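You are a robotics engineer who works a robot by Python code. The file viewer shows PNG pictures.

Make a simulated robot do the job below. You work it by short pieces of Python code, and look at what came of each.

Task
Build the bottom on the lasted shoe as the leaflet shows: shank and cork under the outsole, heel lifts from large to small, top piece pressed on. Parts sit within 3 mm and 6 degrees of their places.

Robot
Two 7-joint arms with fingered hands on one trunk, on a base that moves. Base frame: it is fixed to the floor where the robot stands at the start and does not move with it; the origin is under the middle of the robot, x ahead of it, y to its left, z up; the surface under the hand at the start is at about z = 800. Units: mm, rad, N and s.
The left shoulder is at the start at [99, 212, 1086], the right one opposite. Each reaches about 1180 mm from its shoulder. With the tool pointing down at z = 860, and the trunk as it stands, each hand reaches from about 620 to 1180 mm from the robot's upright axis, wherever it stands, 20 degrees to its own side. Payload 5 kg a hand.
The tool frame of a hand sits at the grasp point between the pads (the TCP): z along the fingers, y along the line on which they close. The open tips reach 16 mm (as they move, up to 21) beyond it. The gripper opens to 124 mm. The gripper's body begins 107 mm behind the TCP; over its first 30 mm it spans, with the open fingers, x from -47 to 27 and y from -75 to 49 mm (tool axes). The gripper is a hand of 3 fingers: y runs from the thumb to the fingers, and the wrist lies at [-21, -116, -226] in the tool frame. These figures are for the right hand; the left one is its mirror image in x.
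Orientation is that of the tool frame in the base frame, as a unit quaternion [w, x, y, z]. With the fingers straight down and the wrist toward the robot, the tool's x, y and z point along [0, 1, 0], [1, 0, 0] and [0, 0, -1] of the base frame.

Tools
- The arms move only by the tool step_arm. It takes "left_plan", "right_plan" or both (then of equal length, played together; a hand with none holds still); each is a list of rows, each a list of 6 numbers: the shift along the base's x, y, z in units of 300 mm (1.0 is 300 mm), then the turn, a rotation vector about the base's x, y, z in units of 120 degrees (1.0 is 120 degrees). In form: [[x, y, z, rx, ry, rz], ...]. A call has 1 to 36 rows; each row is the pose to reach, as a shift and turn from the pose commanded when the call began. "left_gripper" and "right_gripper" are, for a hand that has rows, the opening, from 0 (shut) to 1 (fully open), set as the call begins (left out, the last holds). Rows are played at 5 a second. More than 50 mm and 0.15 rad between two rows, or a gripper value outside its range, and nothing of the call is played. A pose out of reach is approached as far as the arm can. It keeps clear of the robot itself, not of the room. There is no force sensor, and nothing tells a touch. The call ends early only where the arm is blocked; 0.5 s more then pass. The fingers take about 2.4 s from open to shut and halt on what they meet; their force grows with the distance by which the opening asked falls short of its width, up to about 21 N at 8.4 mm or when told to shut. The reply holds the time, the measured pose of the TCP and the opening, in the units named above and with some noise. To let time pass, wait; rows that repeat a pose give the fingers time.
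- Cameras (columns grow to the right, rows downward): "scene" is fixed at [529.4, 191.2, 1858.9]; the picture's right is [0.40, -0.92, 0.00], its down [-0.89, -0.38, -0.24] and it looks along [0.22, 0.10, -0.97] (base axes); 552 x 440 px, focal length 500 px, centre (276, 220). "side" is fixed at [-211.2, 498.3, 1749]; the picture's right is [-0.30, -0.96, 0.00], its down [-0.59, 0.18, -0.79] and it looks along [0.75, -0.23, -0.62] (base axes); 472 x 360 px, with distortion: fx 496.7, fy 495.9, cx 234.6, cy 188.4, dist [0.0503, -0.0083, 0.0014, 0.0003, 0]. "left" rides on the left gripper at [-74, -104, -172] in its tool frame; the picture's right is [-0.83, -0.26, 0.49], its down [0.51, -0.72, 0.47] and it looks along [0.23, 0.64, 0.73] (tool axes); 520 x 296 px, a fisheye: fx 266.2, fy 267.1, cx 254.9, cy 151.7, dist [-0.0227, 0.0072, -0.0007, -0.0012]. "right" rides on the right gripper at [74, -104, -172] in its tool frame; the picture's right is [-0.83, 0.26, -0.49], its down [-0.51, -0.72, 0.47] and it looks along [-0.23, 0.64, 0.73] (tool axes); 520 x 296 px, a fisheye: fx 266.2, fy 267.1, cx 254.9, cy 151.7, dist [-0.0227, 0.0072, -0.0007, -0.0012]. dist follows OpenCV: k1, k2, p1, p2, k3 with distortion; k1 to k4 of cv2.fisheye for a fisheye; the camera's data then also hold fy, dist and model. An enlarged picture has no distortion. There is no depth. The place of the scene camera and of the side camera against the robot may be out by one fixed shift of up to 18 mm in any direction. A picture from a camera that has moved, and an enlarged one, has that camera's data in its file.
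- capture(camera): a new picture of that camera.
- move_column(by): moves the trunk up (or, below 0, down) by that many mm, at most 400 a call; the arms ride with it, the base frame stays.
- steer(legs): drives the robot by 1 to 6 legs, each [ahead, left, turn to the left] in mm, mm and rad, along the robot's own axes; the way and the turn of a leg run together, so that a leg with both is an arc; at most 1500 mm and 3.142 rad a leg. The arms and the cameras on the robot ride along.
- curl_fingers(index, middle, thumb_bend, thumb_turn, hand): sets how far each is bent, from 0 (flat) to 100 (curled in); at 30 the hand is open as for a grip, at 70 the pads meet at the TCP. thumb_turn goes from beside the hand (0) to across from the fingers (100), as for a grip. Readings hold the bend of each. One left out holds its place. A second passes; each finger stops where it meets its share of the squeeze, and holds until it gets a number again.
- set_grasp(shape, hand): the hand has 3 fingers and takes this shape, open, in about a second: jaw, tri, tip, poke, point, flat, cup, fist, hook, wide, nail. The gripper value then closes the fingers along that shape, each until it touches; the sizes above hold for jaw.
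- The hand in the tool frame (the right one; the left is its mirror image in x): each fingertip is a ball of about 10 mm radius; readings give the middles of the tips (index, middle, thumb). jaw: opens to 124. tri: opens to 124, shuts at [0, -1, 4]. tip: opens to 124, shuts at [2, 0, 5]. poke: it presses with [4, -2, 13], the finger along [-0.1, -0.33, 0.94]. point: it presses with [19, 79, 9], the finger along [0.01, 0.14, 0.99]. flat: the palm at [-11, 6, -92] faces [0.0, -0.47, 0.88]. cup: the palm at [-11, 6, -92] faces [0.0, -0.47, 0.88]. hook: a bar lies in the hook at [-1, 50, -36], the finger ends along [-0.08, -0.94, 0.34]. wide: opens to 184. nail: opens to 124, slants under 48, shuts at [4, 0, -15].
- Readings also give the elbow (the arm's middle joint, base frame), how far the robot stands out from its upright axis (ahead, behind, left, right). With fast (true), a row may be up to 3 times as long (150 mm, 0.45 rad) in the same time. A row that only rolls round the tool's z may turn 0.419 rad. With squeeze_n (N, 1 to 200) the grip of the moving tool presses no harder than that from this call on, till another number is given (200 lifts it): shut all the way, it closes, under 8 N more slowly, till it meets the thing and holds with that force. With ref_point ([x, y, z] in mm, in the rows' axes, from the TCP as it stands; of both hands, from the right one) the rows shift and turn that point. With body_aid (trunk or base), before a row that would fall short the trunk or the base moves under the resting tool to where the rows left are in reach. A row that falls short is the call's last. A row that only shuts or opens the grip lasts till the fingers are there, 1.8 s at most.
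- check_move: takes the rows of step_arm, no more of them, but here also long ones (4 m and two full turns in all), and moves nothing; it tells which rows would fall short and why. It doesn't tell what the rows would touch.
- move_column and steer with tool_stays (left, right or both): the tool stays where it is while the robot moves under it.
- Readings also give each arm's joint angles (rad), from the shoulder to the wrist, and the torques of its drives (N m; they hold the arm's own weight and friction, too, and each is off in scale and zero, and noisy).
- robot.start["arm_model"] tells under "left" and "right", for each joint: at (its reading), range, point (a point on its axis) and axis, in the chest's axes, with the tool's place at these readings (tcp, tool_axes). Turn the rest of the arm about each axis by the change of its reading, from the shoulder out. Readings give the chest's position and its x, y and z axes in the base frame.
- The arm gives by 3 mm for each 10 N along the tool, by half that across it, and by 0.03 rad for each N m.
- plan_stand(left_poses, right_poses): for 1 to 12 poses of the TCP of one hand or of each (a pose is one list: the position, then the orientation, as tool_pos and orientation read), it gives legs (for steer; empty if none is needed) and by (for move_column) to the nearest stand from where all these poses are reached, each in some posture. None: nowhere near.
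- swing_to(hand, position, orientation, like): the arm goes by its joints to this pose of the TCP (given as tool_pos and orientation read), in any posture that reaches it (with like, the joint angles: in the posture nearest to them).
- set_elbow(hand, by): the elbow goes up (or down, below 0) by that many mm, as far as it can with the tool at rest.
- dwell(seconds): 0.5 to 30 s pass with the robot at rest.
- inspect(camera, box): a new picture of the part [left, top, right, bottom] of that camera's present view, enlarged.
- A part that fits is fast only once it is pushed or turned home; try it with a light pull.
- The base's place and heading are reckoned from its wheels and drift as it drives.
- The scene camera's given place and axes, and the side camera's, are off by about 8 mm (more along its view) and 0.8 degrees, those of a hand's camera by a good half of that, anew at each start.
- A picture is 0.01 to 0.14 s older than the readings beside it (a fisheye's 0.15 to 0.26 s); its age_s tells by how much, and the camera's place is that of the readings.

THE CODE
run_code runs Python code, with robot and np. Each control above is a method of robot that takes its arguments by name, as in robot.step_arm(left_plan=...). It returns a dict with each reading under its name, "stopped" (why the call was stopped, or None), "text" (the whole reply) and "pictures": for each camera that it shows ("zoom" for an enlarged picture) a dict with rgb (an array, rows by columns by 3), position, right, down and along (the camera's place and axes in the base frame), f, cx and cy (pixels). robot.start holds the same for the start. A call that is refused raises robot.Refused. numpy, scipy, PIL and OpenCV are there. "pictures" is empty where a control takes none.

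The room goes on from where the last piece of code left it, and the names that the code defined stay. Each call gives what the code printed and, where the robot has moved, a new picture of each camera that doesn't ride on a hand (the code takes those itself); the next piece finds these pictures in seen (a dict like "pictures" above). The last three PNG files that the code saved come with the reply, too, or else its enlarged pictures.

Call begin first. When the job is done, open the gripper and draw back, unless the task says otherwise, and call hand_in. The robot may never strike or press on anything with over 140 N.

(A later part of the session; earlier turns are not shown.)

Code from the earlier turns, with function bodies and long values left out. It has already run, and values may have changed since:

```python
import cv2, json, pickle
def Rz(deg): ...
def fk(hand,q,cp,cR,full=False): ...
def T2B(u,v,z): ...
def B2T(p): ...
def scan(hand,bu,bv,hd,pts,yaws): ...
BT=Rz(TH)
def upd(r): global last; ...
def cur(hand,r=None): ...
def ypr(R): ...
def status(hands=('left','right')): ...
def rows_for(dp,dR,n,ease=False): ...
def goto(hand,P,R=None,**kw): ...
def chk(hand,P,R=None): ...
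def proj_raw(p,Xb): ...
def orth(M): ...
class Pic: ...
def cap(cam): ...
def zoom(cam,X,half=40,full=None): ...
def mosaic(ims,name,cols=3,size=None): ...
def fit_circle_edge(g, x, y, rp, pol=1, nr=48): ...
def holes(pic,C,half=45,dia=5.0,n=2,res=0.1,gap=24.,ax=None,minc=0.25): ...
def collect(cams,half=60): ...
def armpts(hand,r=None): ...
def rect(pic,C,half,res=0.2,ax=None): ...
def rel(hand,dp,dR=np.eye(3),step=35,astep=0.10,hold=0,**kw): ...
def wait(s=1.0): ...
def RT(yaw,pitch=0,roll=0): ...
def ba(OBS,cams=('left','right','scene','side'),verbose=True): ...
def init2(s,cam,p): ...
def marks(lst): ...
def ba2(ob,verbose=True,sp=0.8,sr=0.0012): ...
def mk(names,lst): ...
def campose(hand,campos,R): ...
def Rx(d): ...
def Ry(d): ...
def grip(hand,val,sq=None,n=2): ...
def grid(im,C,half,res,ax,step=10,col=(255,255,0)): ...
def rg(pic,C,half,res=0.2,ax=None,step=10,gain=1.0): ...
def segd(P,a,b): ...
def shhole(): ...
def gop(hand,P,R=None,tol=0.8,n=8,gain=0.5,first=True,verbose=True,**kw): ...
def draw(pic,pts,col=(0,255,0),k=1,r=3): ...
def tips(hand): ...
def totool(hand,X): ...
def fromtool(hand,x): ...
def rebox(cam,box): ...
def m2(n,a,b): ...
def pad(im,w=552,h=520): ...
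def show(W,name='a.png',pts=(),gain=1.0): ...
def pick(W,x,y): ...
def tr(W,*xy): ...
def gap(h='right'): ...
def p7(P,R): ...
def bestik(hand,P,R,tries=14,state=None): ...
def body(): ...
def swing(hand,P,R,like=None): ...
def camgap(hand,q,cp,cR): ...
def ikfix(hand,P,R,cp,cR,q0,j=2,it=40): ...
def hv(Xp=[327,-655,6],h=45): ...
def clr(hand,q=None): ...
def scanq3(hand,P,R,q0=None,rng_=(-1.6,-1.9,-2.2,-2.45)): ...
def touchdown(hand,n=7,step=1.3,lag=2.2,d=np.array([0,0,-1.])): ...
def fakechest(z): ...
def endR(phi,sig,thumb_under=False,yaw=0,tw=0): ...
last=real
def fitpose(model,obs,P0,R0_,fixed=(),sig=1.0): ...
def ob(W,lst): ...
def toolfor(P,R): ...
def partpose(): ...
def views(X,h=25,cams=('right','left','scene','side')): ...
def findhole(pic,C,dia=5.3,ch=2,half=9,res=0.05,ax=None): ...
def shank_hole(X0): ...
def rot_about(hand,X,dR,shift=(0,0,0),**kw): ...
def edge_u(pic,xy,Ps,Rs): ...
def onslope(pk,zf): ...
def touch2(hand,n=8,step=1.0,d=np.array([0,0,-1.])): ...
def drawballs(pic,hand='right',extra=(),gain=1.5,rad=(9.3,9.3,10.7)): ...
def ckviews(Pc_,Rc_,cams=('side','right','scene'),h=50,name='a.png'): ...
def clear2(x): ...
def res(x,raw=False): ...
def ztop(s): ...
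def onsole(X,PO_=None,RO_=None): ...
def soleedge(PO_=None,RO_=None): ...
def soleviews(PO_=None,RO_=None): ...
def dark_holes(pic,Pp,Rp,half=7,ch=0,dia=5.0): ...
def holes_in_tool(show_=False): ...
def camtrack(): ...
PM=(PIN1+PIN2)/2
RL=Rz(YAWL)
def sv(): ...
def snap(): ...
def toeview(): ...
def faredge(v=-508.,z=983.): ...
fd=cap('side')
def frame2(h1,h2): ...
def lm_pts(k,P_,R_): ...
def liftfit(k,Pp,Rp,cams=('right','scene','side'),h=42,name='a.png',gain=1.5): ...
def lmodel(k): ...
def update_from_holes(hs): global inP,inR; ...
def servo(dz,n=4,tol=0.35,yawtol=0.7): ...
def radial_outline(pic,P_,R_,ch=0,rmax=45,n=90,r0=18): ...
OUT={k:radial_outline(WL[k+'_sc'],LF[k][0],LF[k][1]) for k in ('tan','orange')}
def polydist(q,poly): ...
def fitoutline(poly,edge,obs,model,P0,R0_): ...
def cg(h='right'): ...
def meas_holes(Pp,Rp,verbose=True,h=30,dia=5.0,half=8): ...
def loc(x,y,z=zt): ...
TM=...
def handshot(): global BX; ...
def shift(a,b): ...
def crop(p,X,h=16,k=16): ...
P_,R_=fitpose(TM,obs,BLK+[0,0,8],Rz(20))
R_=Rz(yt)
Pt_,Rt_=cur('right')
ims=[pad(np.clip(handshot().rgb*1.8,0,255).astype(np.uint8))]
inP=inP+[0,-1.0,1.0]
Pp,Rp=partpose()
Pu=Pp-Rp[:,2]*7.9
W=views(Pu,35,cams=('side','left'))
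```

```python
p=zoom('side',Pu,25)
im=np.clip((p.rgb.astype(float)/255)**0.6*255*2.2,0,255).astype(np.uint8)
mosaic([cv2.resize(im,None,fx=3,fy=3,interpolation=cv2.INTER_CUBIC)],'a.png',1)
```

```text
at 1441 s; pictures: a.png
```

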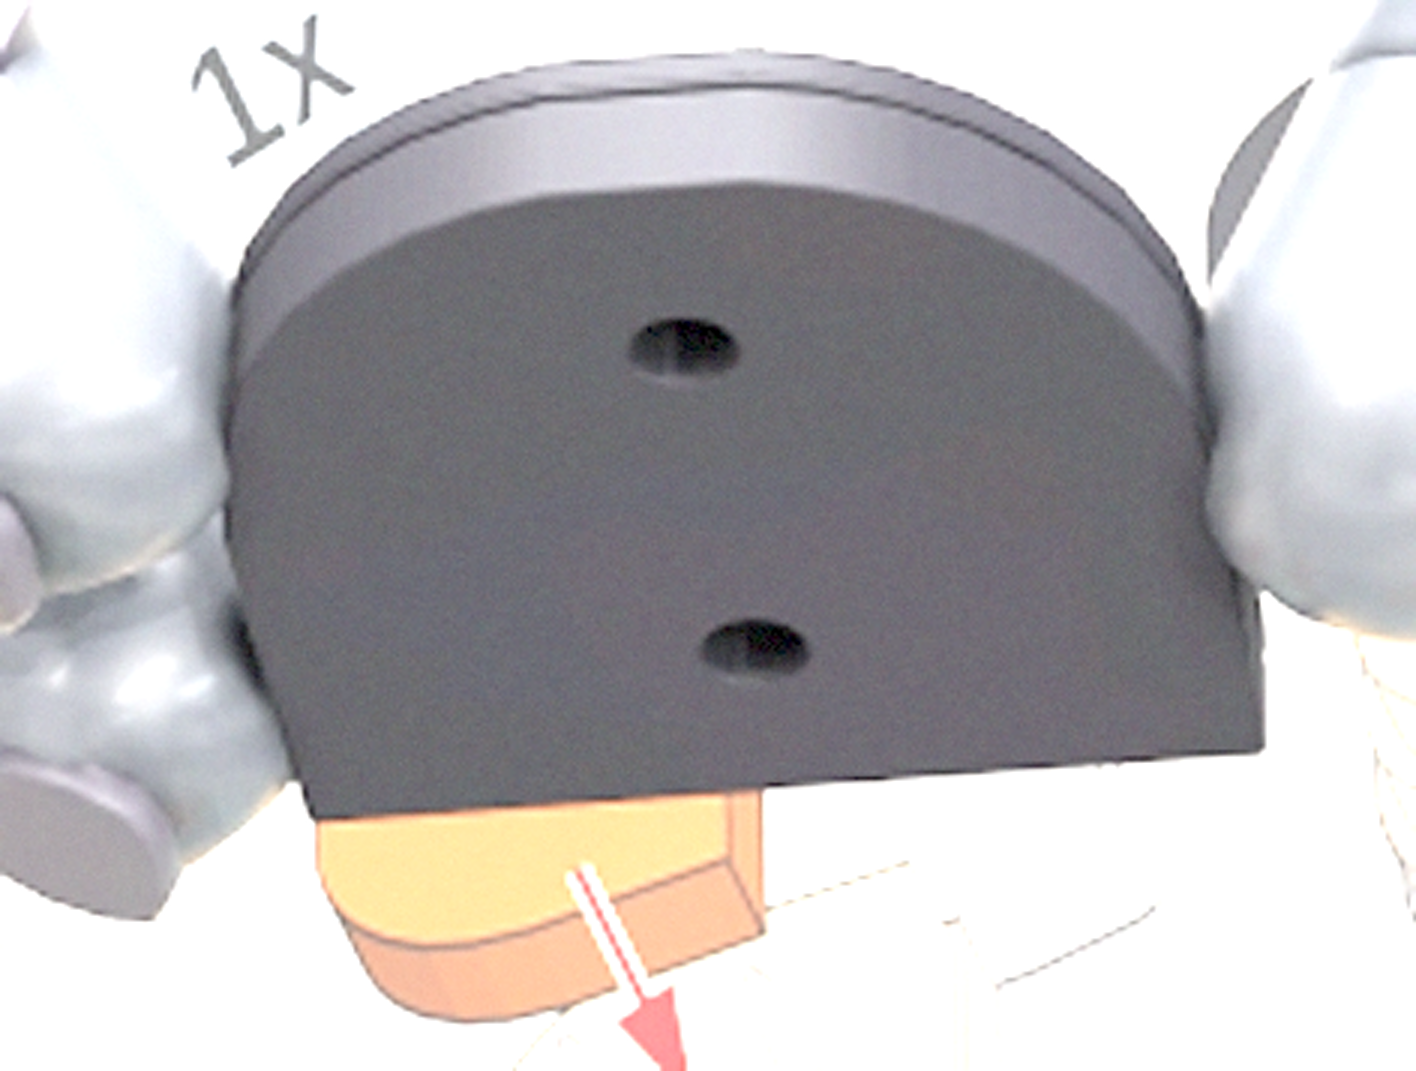

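```python
goto('right',[760,-60,1120],RT(40,0,35),astep=0.05)
goto('right',[740,-120,1100],RT(25,0,0),astep=0.05); print(last['right_joint angles'],clr('right'),gap()[0])
Pt2,Rt2=toolfor(PM+[0,0,65],RL); goto('right',Pt2,Rt2,step=20,astep=0.05); wait(.5); print(last['right_joint angles'],gap()[0])
Pt2,Rt2=toolfor(PM+[0,0,19],RL); gop('right',Pt2,Rt2,n=2,step=10); print(gap()[0],last['right_joint angles'])
Pp,Rp=partpose(); W=views(Pp,34,('right','scene','side')); show(W,gain=1.9)
show(W,'b.png',gain=1.9,pts=lm_pts('top',Pp,Rp))
```

```text
[2.489, 0.482, -1.862, 1.77, 1.379, -0.984, 0.963] {'fore': 285, 'drum': 284, 'hand': 281, 'cam': 329} 62.58
[2.56, 0.984, -2.007, 2.161, 1.133, -1.157, 1.3] 61.1
it 1 err [ 0.17 -0.    0.1 ] [ 0.13 -0.04 -0.1 ]
60.78 [2.496, 0.976, -2.047, 2.171, 1.023, -1.119, 1.365]
at 1454 s; pictures: scene, side, a.png, b.png
```

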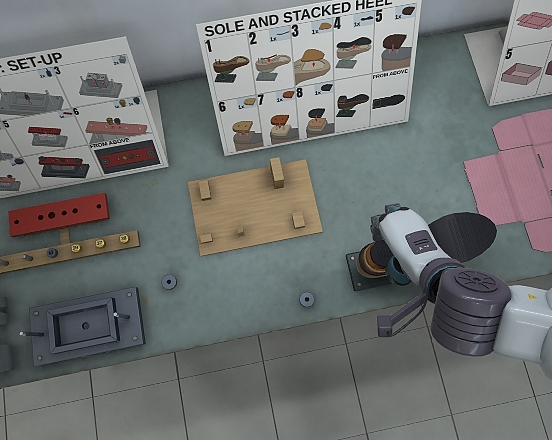

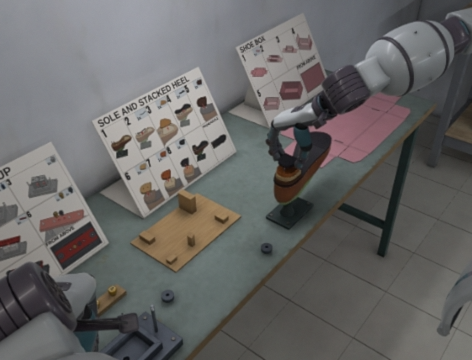

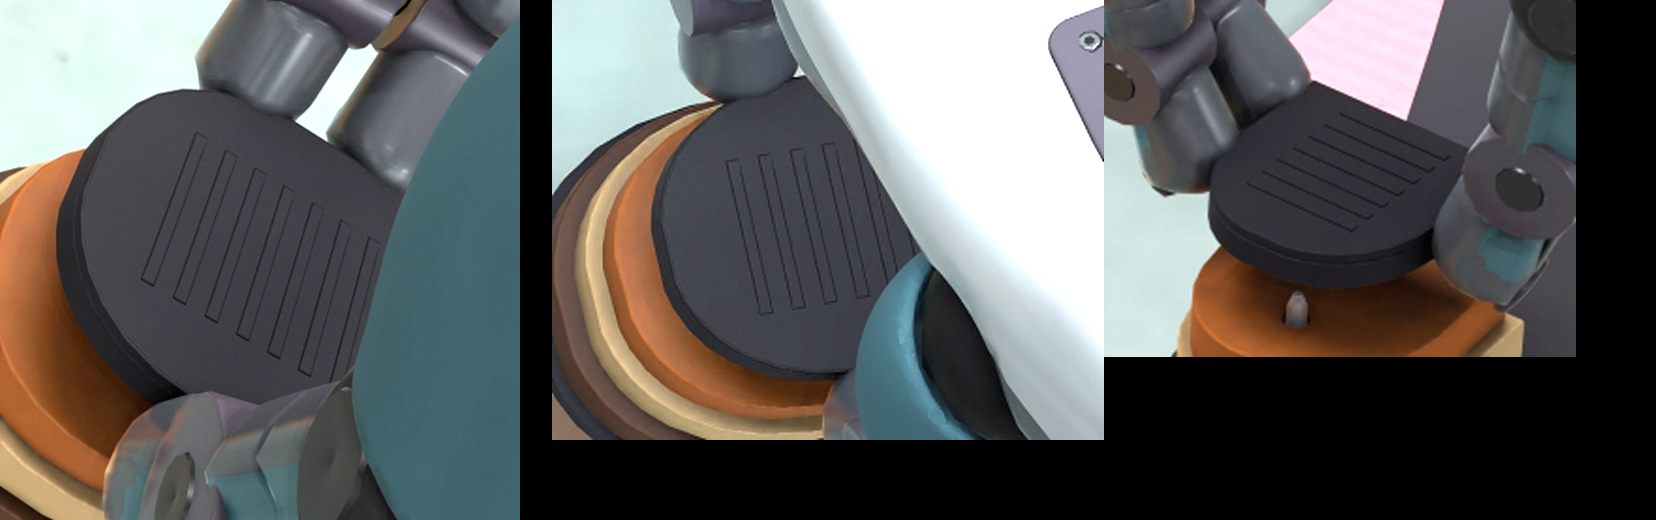

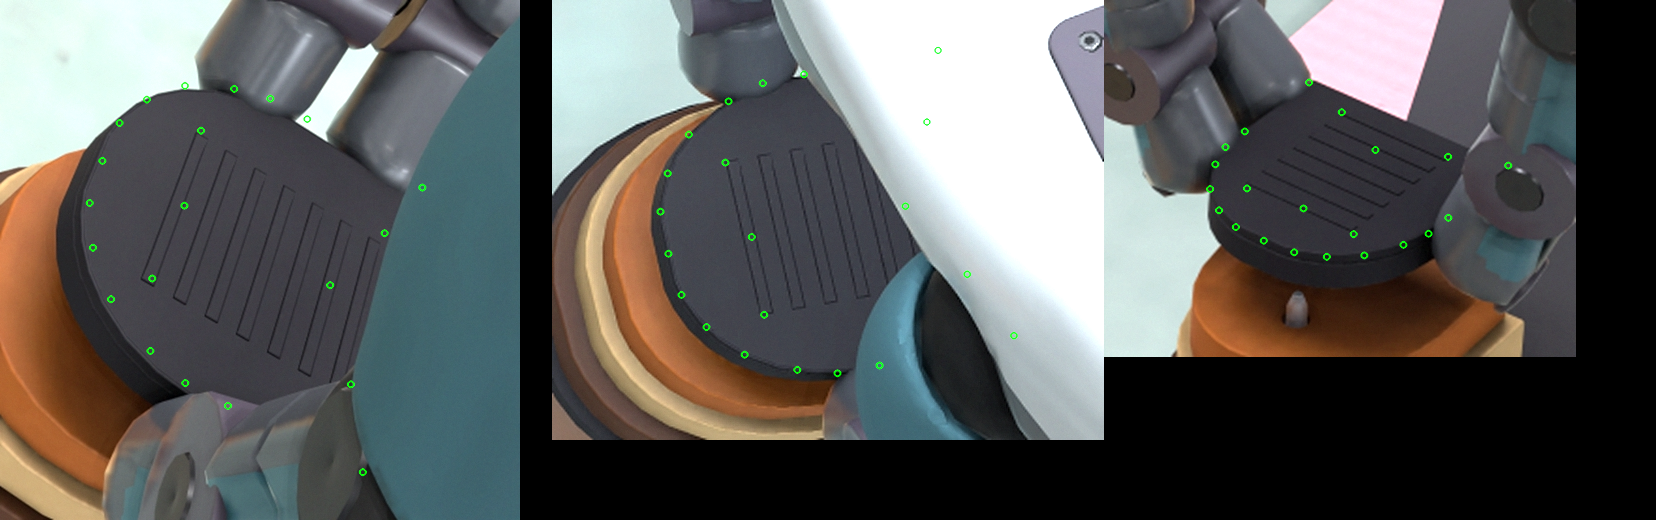

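```python
for k in range(7):
    TM['f%d'%k]=[11.9,13.1-4.95*k,.3]; TM['n%d'%k]=[-11.9,13.1-4.95*k,.3]
obs=ob(W,[('f0',726,162),('n0',761,315),('f1',759,156),('n1',793,310),('f3',823,145),('n3',858,298),
 ('f0',1247,184),('n0',1353,231),('f6',1340,113),('n6',1446,158),('f3',1294,148),('n3',1400,194),('cf',1310,81),
 ('f0',196,132),('n0',141,281),('f3',284,185),('n3',236,335),('n5',298,371)])
Pf,Rf=fitpose(TM,obs,Pp,Rp); print(Pf-PM, Pf-Rf[:,2]*7.9-PM)
Pt_,Rt_=cur('right'); inP=Rt_.T@(Pf-Pt_); inR=Rt_.T@Rf
show(W,gain=1.9,pts=[Pf+Rf@np.array(v) for v in TM.values()]+[Pf+Rf@np.r_[q,0] for q in OUT['top']])
```

```text
fit P [ 661.26 -376.54 1002.25] yaw,pitch,roll [-1.75 -0.26  0.41] maxres 0.62 {'right': array([ 1.4, -0.9,  0.2])}
[-0.31  0.36 19.95] [-0.27  0.41 12.05]
at 1454 s; pictures: a.png
```

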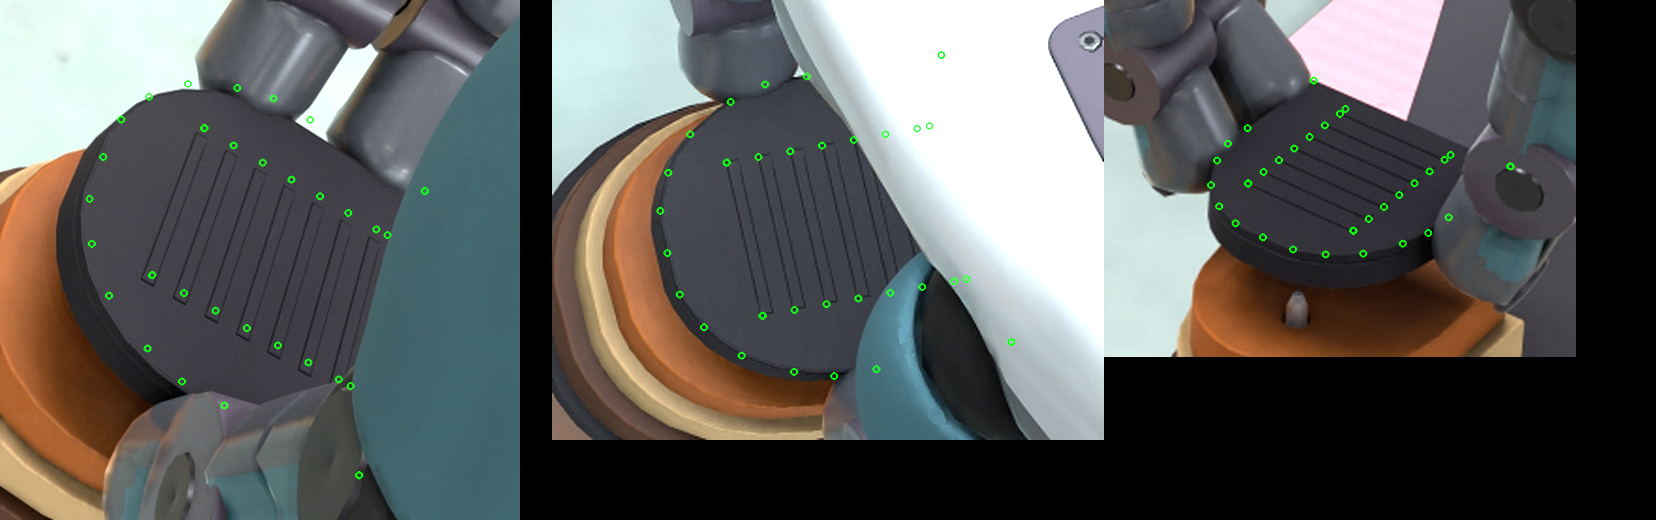

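```python
rot_about('right',Pf,Rz(1.2),shift=[0.3,-0.4,-9.5],step=2.5,hold=1); wait(.7)
Pp,Rp=partpose(); print(Pp-PM); W=views(Pp,30,('right','scene','side'))
PT=np.r_[PM[:2],Pp[2]]
show(W,gain=1.9,pts=[PT+RL@np.array(TM[k]) for k in ('f0','n0','f3','n3','f6','n6','cf')])
```

```text
[ 0.79  1.13 11.95]
at 1456 s; pictures: scene, side, a.png
```

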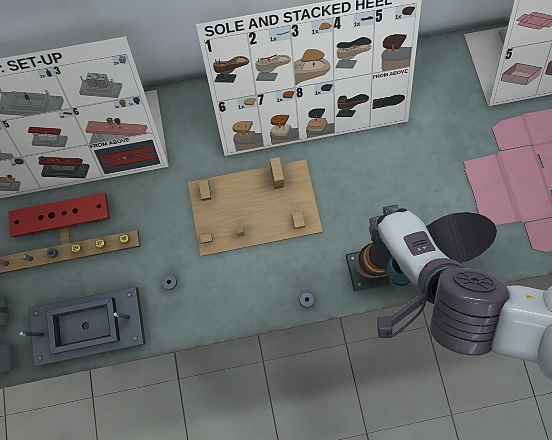

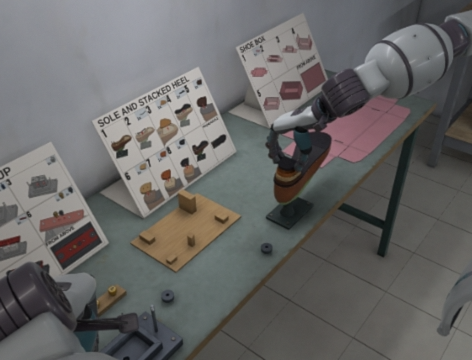

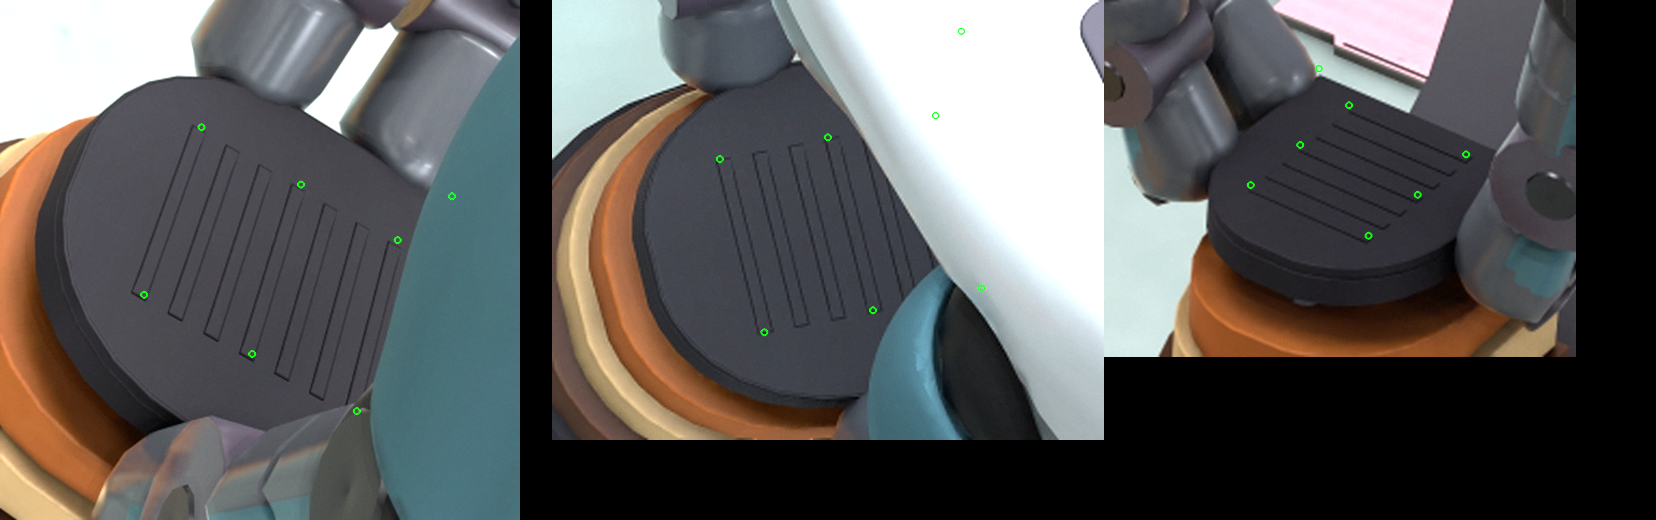

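```python
f0=np.array(last['right_fingertips'])
rel('right',[0,0.2,-6.5],step=1.2,hold=1); wait(.7); print(gap(),np.array(last['right_fingertips'])-f0)
Pp,Rp=partpose(); print(Pp-PM); W=views(Pp,30,('right','scene','side'))
PT=np.r_[PM[:2],984.4]
show(W,gain=1.9,pts=[PT+RL@np.array(TM[k]) for k in ('f0','n0','f3','n3','f6','n6','cf')])
```

```text
(61.22, [[8.1, 28.8, 4.7], [-16.1, 29.1, 4.8], [0.5, -31.9, 2.4]], [58.0, 57.0, 56.0, 100.0]) [[ 0.   0.   0. ]
 [ 0.   0.   0. ]
 [ 0.8 -0.5 -2.2]]
[ 0.03 -0.16  4.15]
at 1458 s; pictures: scene, side, a.png
```

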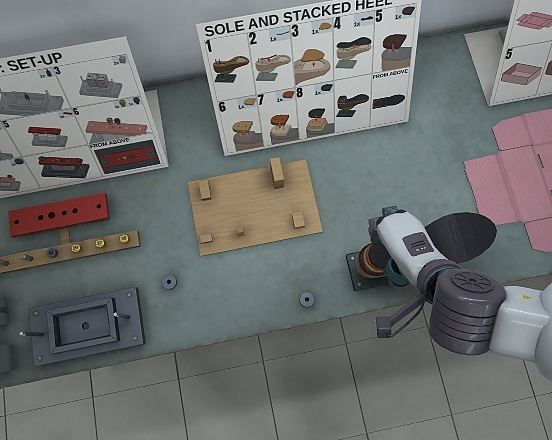

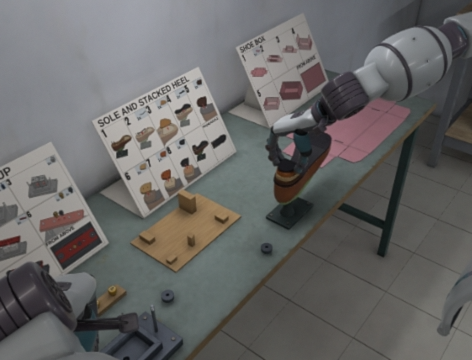

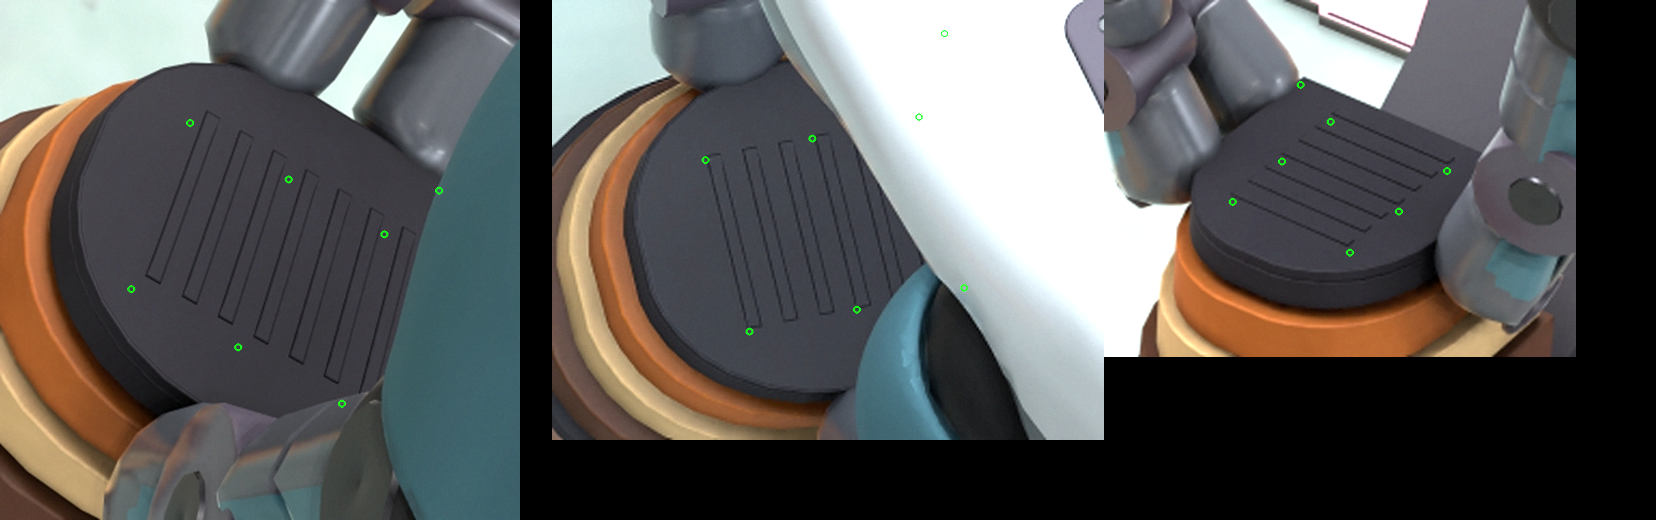

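```python
grip('right',0.47,n=5); wait(.5)
rel('right',[0,0,35],step=8); rel('right',[0,0,55],step=25)
goto('right',[760,-470,1090],RT(0)); wait(.5)
PT=np.r_[PM[:2],984.4]
def topview(name='a.png'):
    W=views(PT+[0,0,-3],32,('scene','side')); show(W,name,gain=1.9); return W
W=topview(); W_rest=W
```

```text
at 1465 s; pictures: scene, side, a.png
```

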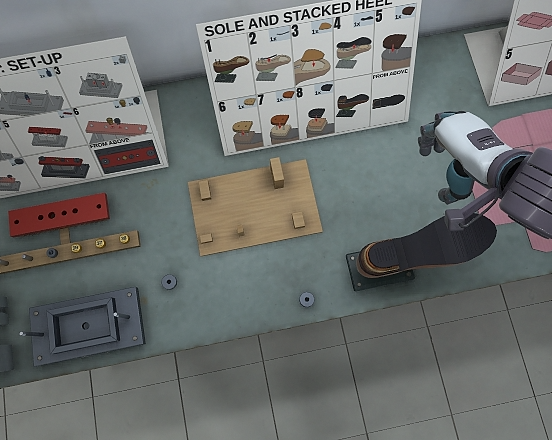

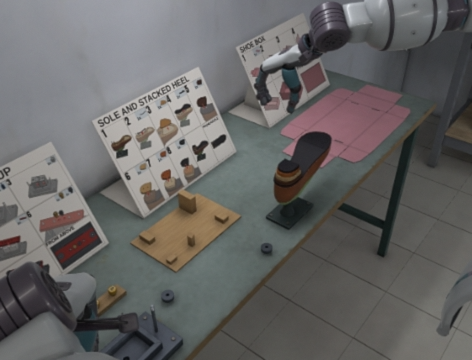

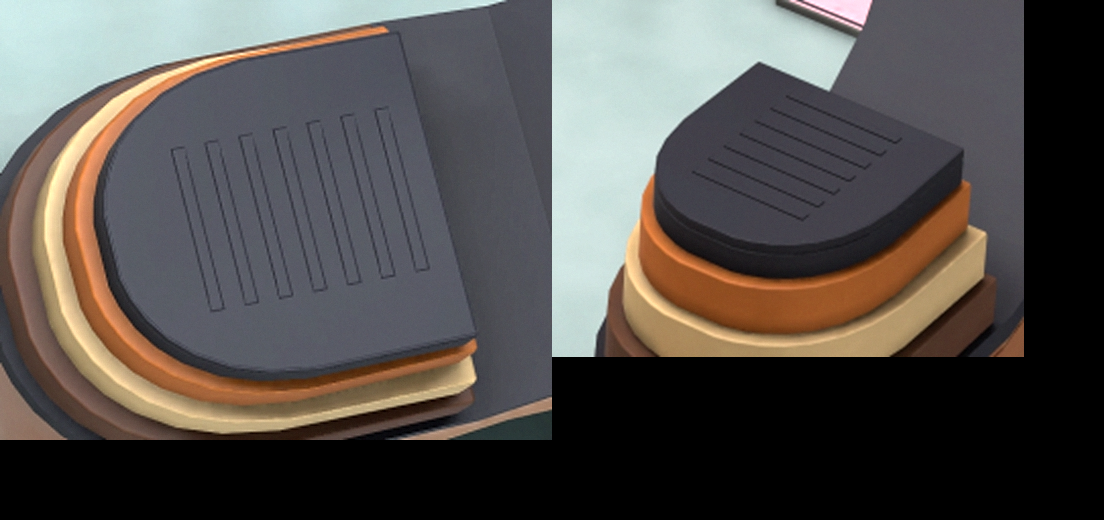

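```python
obs=ob(W,[('cf',399,32),('cn',474,335),('f0',171,149),('n0',211,312),('r1f',387,107),('r1n',429,269),
 ('cf',758,62),('cn',963,150),('f0',692,171),('n0',802,219),('f6',786,97),('n6',896,143)])
Pf,Rf=fitpose(TM,obs,PT,RL); print(Pf-PM,Pf)
print(tr(W,(399,32),(758,62)),tr(W,(474,335),(963,150)),'orange',tr(W,(476,343),(970,183)),'tan',tr(W,(476,377),(986,233)))
```

```text
fit P [ 661.73 -376.79  984.29] yaw,pitch,roll [-1.14  0.04  0.13] maxres 0.30 {}
[0.16 0.11 1.99] [ 661.73 -376.79  984.29]
(array([ 683.71, -400.3 ,  984.14]), array([0.08, 0.08])) (array([ 638.91, -399.17,  984.25]), array([0.17, 0.17])) orange (array([ 638.49, -401.65,  975.63]), array([0.36, 0.36])) tan (array([ 634.94, -403.2 ,  964.99]), array([0.19, 0.19]))
at 1465 s; pictures: none, as the robot has not moved
```

```python
upd(robot.set_grasp(shape='poke',hand='right')); wait(.5); print(last['right_fingertips'])
tp=np.array([4.4,1.3,3.9]); Rn=RT(0)
Xb=np.r_[PM[:2],984.6+10.5]+[-1,0,0]
gop('right',Xb+[0,0,40]-Rn@tp,Rn,n=1)
gop('right',Xb+[0,0,4]-Rn@tp,Rn,n=3,step=8); print(tips('right')[0])
def Jv(hand='right'):
    cp=np.array(last['chest position']);cR=np.array(last['chest axes']).T; q=np.array(last[hand+'_joint angles']); P0=fk(hand,q,cp,cR,True)[0]
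    return np.array([BT.T@(fk(hand,q+1e-4*np.eye(7)[i],cp,cR,True)[0]-P0)/1e-4/1000 for i in range(7)]).T
print(Jv()[2])
W=views(PT+[0,0,8],35,('right','side')); mosaic([pad(drawballs(p,gain=1.7)) for p in W.values()],'a.png',2)
```

```text
[[4.2, 5.3, 5.8], [-12.8, -4.1, -57.5], [9.3, -3.7, -49.1]]
it 0 err [ 0.48 -1.24  0.8 ] [ 0.2   0.11 -0.19]
it 2 err [-0.22  0.57 -0.4 ] [ 0.3   0.16 -0.19]
[ 661.06 -376.82  998.82]
[ 0.61  0.01  0.52 -0.09 -0.09  0.04  0.01]
at 1477 s; pictures: scene, side, a.png
```

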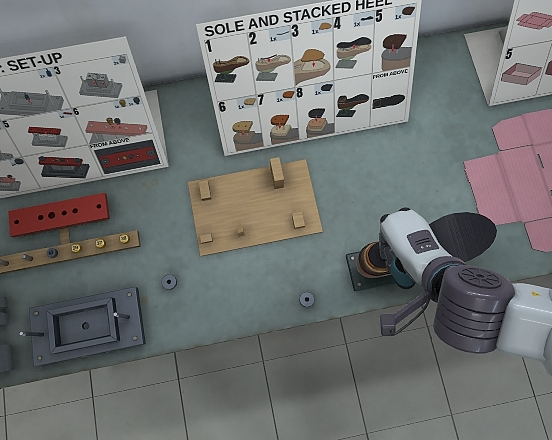

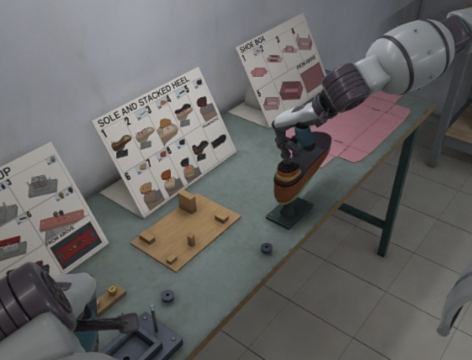

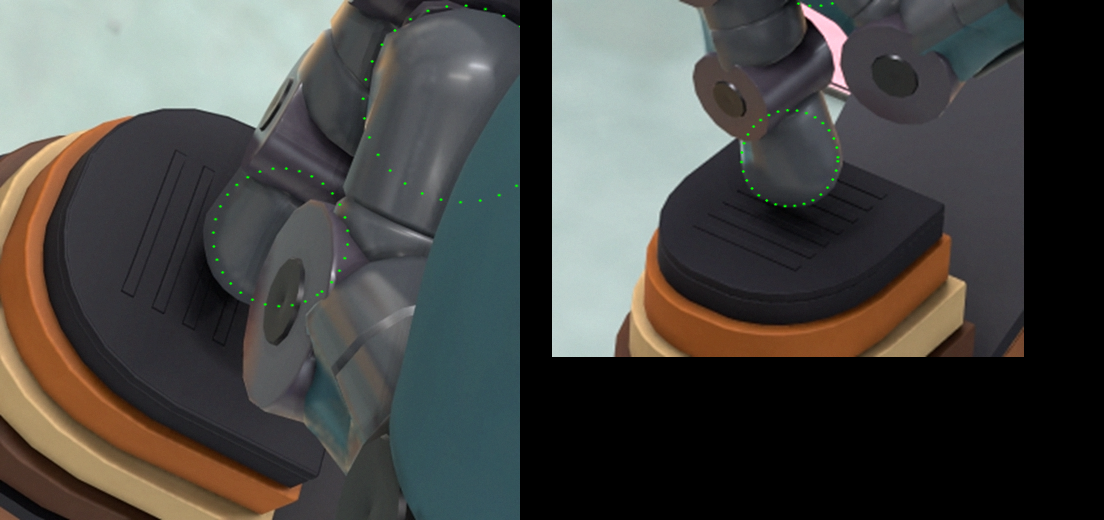

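```python
rel('right',[0,0,6],hold=1,squeeze_n=200)
T0=tips('right')[0]; rot_about('right',T0,Ry(-14),astep=0.05,hold=1); wait(.6)
Rn=cur('right')[1]; tp=np.array(last['right_fingertips'][0])
gop('right',np.r_[PM[:2],998.0]+[-2,0,0]-Rn@tp,Rn,n=3,step=3); print(tips('right')[0],last['right_fingertips'][0],clr('right'))
rel('right',[0,0,-1],hold=1); wait(.6)
tq0=np.array(last['right_joint torques']); z0=cur('right')[0][2]; acc=0; J=Jv()
def fest():
    dt=tq0-np.array(last['right_joint torques']); return np.linalg.lstsq(J.T,dt,rcond=None)[0].round(1)
for i in range(6):
    r=rel('right',[0,0,-2.5],step=1.3,hold=1); wait(.6); acc+=2.5; lag=acc-(z0-cur('right')[0][2])
    print('cmd',acc,'lag %.1f'%lag,'F',fest(),tips('right')[0].round(1),last['right_fingertips'][0])
    if r['stopped'] or lag>9 or abs(fest()[2])>30: break
W=views(PT+[0,0,8],35,('right','side')); mosaic([pad(drawballs(p,gain=1.7)) for p in W.values()],'a.png',2)
```

```text
it 2 err [ 0.48 -0.57 -0.18] [0. 0. 0.]
[ 660.05 -377.47  997.82] [3.9, 2.0, 3.8] {'fore': 203, 'drum': 144, 'hand': 68, 'cam': 188}
cmd 2.5 lag -0.2 F [ 2.1 -2.1 -0.4] [ 658.4 -377.   994.9] [3.9, 2.0, 3.8]
cmd 5.0 lag 0.7 F [-1.2 -1.9  3.6] [ 657.  -377.5  992.5] [3.5, 1.1, 4.4]
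cmd 7.5 lag 3.5 F [-0.5 -4.1  9.7] [ 658.4 -378.5  992.8] [3.5, 1.1, 4.4]
cmd 10.0 lag 6.0 F [ 2.4 -5.  15.6] [ 658.6 -377.2  994.2] [4.7, -0.2, 2.7]
cmd 12.5 lag 8.1 F [ 7.7 -5.6 19.4] [ 655.3 -375.9  993. ] [5.9, -3.1, 2.7]
cmd 15.0 lag 11.0 F [ 4.   4.8 20.9] [ 645.5 -369.5  995.1] [7.3, -10.9, -1.0]
at 1494 s; pictures: scene, side, a.png
```

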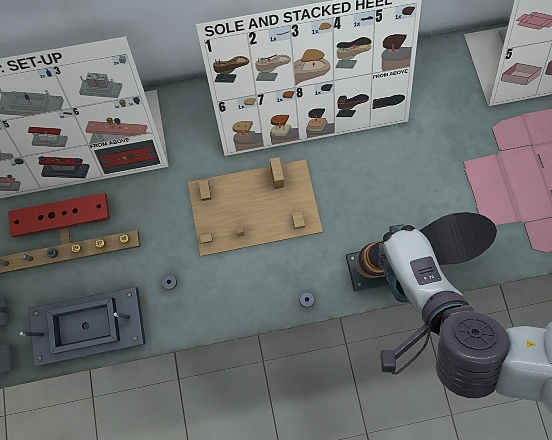

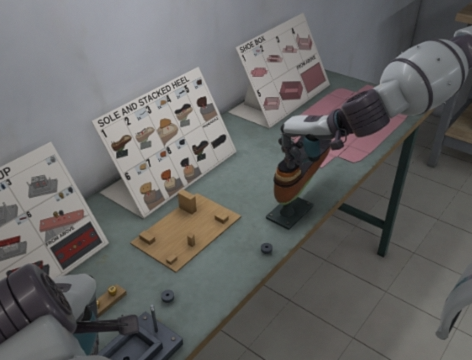

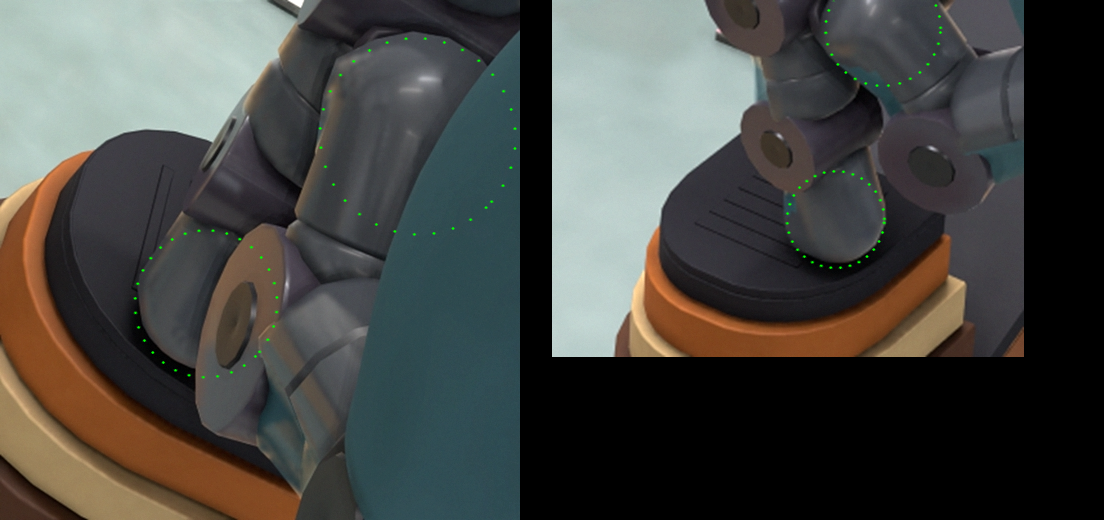

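```python
rel('right',[0,0,14],step=4); rel('right',[0,0,40],step=12)
goto('right',[740,-450,1075],RT(0)); wait(.5); print(last['right_fingertips'])
W=topview()
obs=ob(W,[('cf',399,32),('cn',474,335),('f0',171,149),('n0',211,312),('r1f',387,107),('r1n',429,269),
 ('cf',758,62),('cn',963,150),('f0',692,171),('n0',802,219),('f6',786,97),('n6',896,143)])
d=[np.abs(W[c].rgb.astype(float)-W_rest[c].rgb.astype(float)).mean(2) for c in W]
mosaic([pad(np.clip(np.dstack([x*6]*3),0,255).astype(np.uint8)) for x in d],'b.png',2)
```

```text
[[5.6, 1.1, 4.4], [-12.8, -4.1, -57.5], [7.5, -4.9, -50.2]]
at 1499 s; pictures: scene, side, a.png, b.png
```

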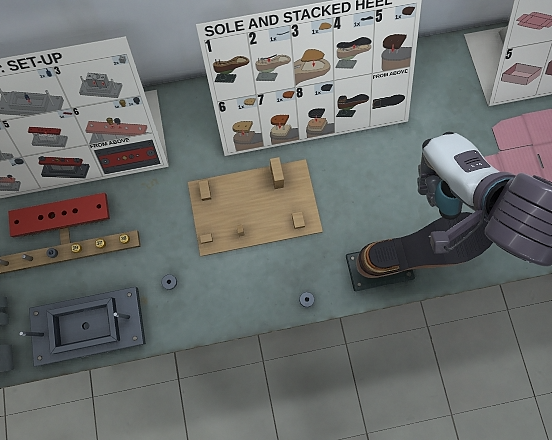

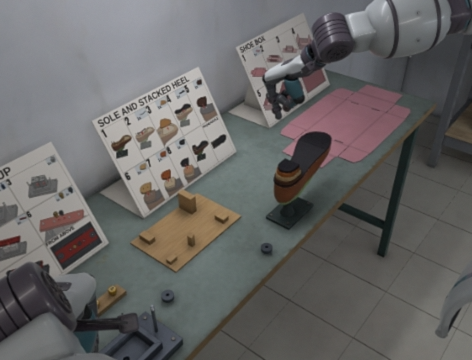

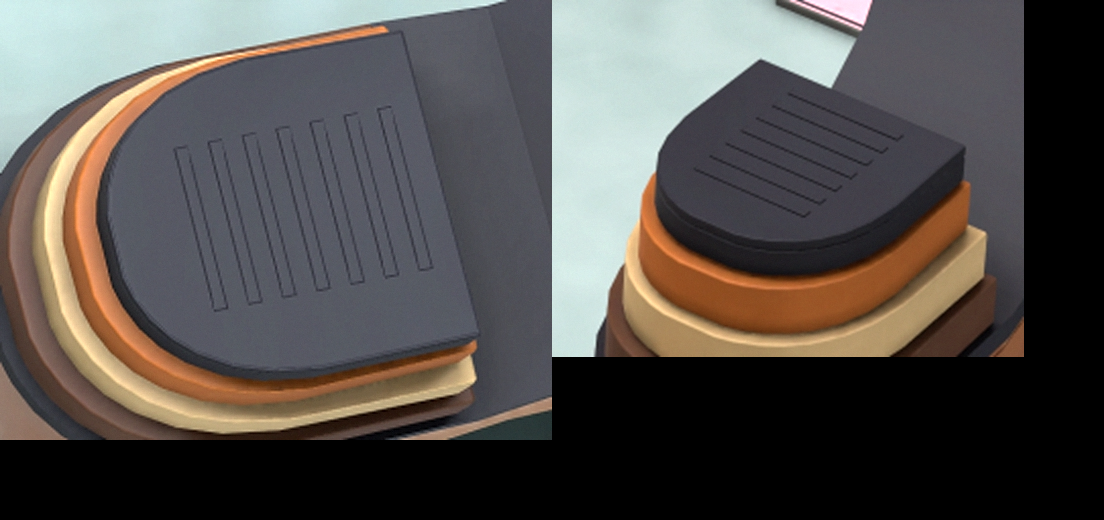

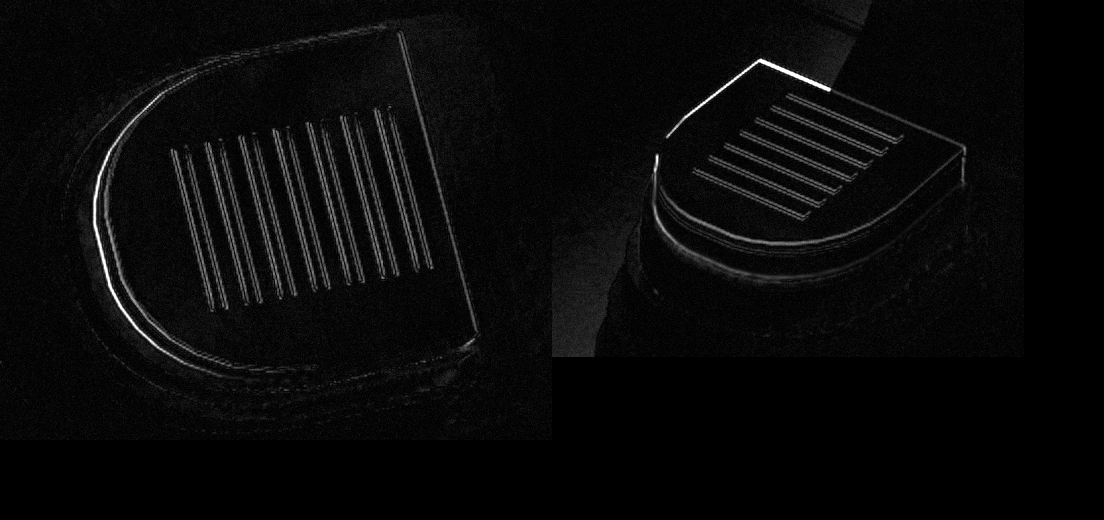

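```python
W_pr=W
upd(robot.set_grasp(shape='jaw',hand='right')); grip('right',0.45,n=6)
Rb=RT(-1,-1.0,0); Pb=np.r_[PM[:2],984.3]+[1.2,-3.3,-1.3+4.3]
goto('right',Pb+[0,0,45],Rb); gop('right',Pb+[0,0,15],Rb,n=2,step=10); gop('right',Pb,Rb,n=5,step=4,tol=0.7)
print([(t-PT).round(1) for t in tips('right')])
grip('right',0.0,sq=3,n=12); wait(1.0); print(gap(),[(t-PT).round(1) for t in tips('right')])
ims=[pad(drawballs(zoom('side',PT+[0,0,-3],36),gain=1.8,extra=[PT+RL@np.array(TM[k]) for k in ('f0','n0','f6','n6','cf')]))]
ims.append(pad(drawballs(zoom('right',PT+[0,0,-3],36),gain=1.8)))
mosaic(ims,'a.png',2)
```

```text
it 1 err [ 0.7  -0.28  0.6 ] [-0.02 -0.18  0.14]
it 2 err [ 0.06 -0.33  0.6 ] [-0.02 -0.18  0.14]
[array([39.6,  3.8, -0.3]), array([ 38.1, -20.5,  -1.1]), array([-37.6,  -3.1,  -1.1])]
(64.08, [[7.9, 30.3, 5.0], [-15.1, 29.6, 4.6], [-0.6, -33.2, 3.5]], [57.0, 57.0, 56.0, 100.0]) [array([31.8,  3.8, -1.1]), array([ 30.7, -19.2,  -0.7]), array([-31.9,  -3.7,  -0.9])]
at 1515 s; pictures: scene, side, a.png
```

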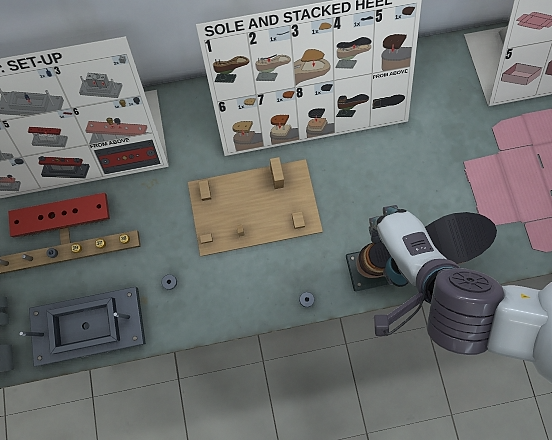

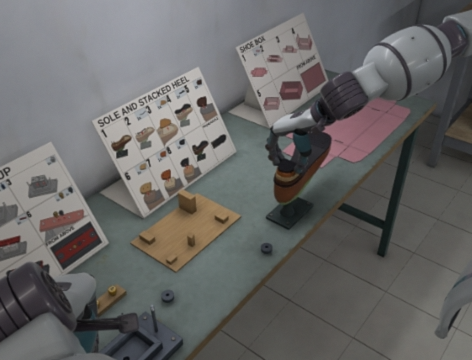

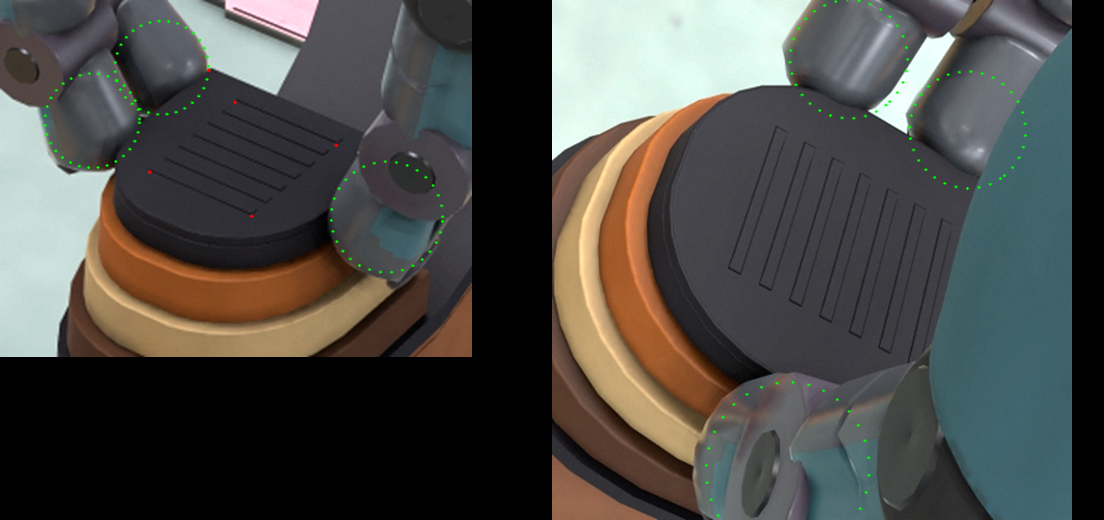

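```python
ref=[PT+RL@np.array(TM[k]) for k in ('f0','n0','f6','n6','cf')]
ims=ims[:1]; z0=cur('right')[0][2]
for i in range(2):
    rel('right',[0,0,1.6],hold=1); wait(.6); print(round(cur('right')[0][2]-z0,1),gap())
    ims.append(pad(drawballs(zoom('side',PT+[0,0,-3],36),gain=1.8,extra=ref)))
mosaic(ims,'a.png',3)
```

```text
-0.7 (64.08, [[7.9, 30.3, 5.0], [-15.1, 29.6, 4.6], [-0.6, -33.2, 3.5]], [57.0, 57.0, 56.0, 100.0])
-0.6 (63.76, [[7.9, 30.3, 5.0], [-15.1, 29.6, 4.6], [-0.4, -32.9, 3.7]], [57.0, 57.0, 56.0, 100.0])
at 1518 s; pictures: scene, side, a.png
```

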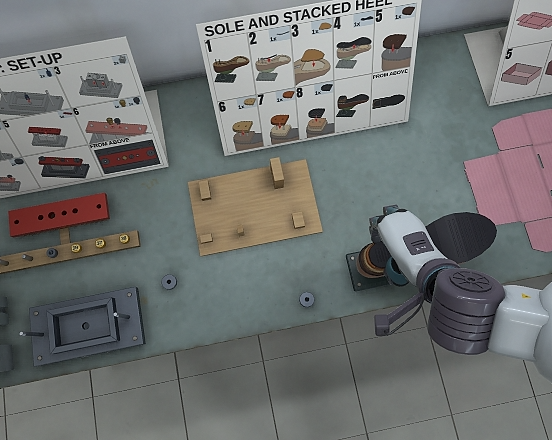

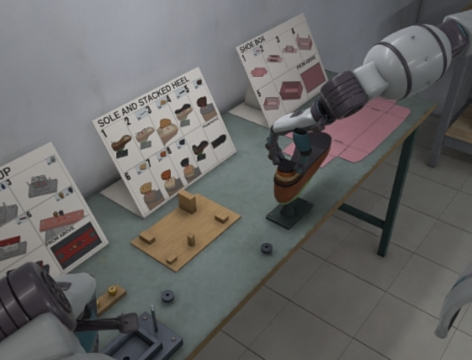

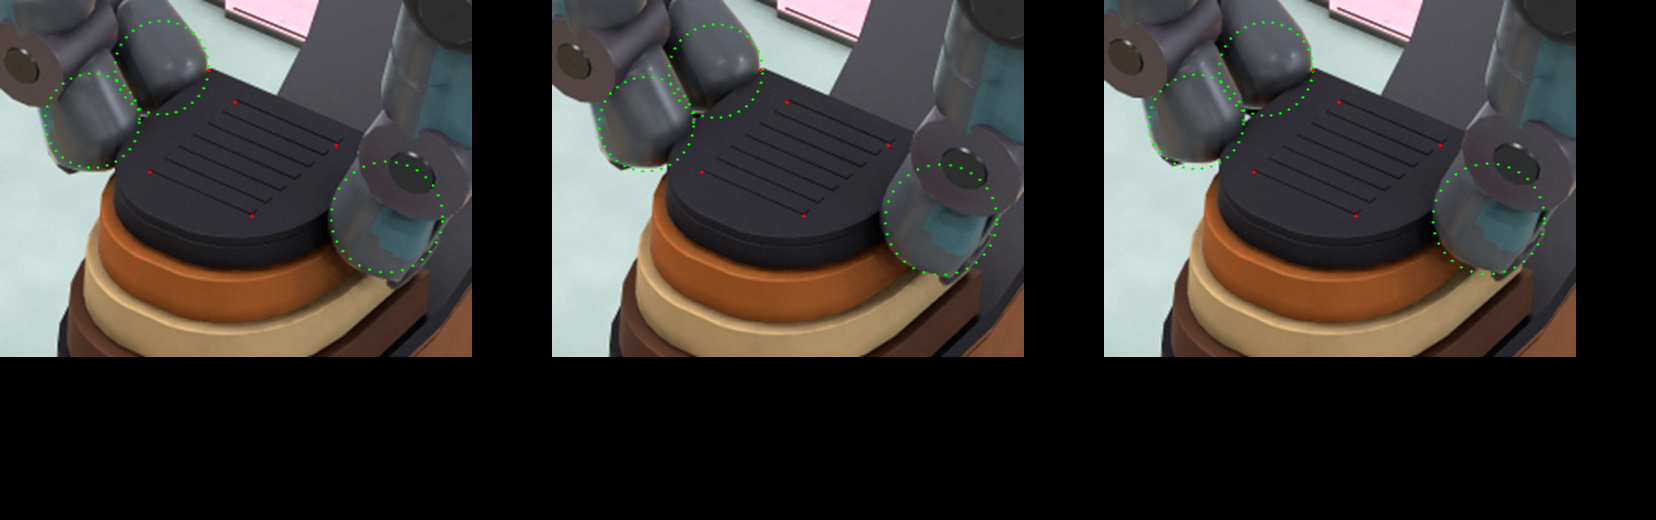

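```python
rel('right',[0,0,2.0],hold=1); wait(.8); print(round(cur('right')[0][2]-z0,1),gap())
ims=[ims[0],pad(drawballs(zoom('side',PT+[0,0,-3],36),gain=1.8,extra=ref)),pad(drawballs(zoom('right',PT+[0,0,-3],36),gain=1.8))]
mosaic(ims,'a.png',3)
```

```text
5.0 (61.27, [[8.4, 28.8, 5.0], [-15.1, 29.6, 4.6], [-0.5, -31.8, 3.6]], [58.0, 57.0, 57.0, 100.0])
at 1519 s; pictures: scene, side, a.png
```

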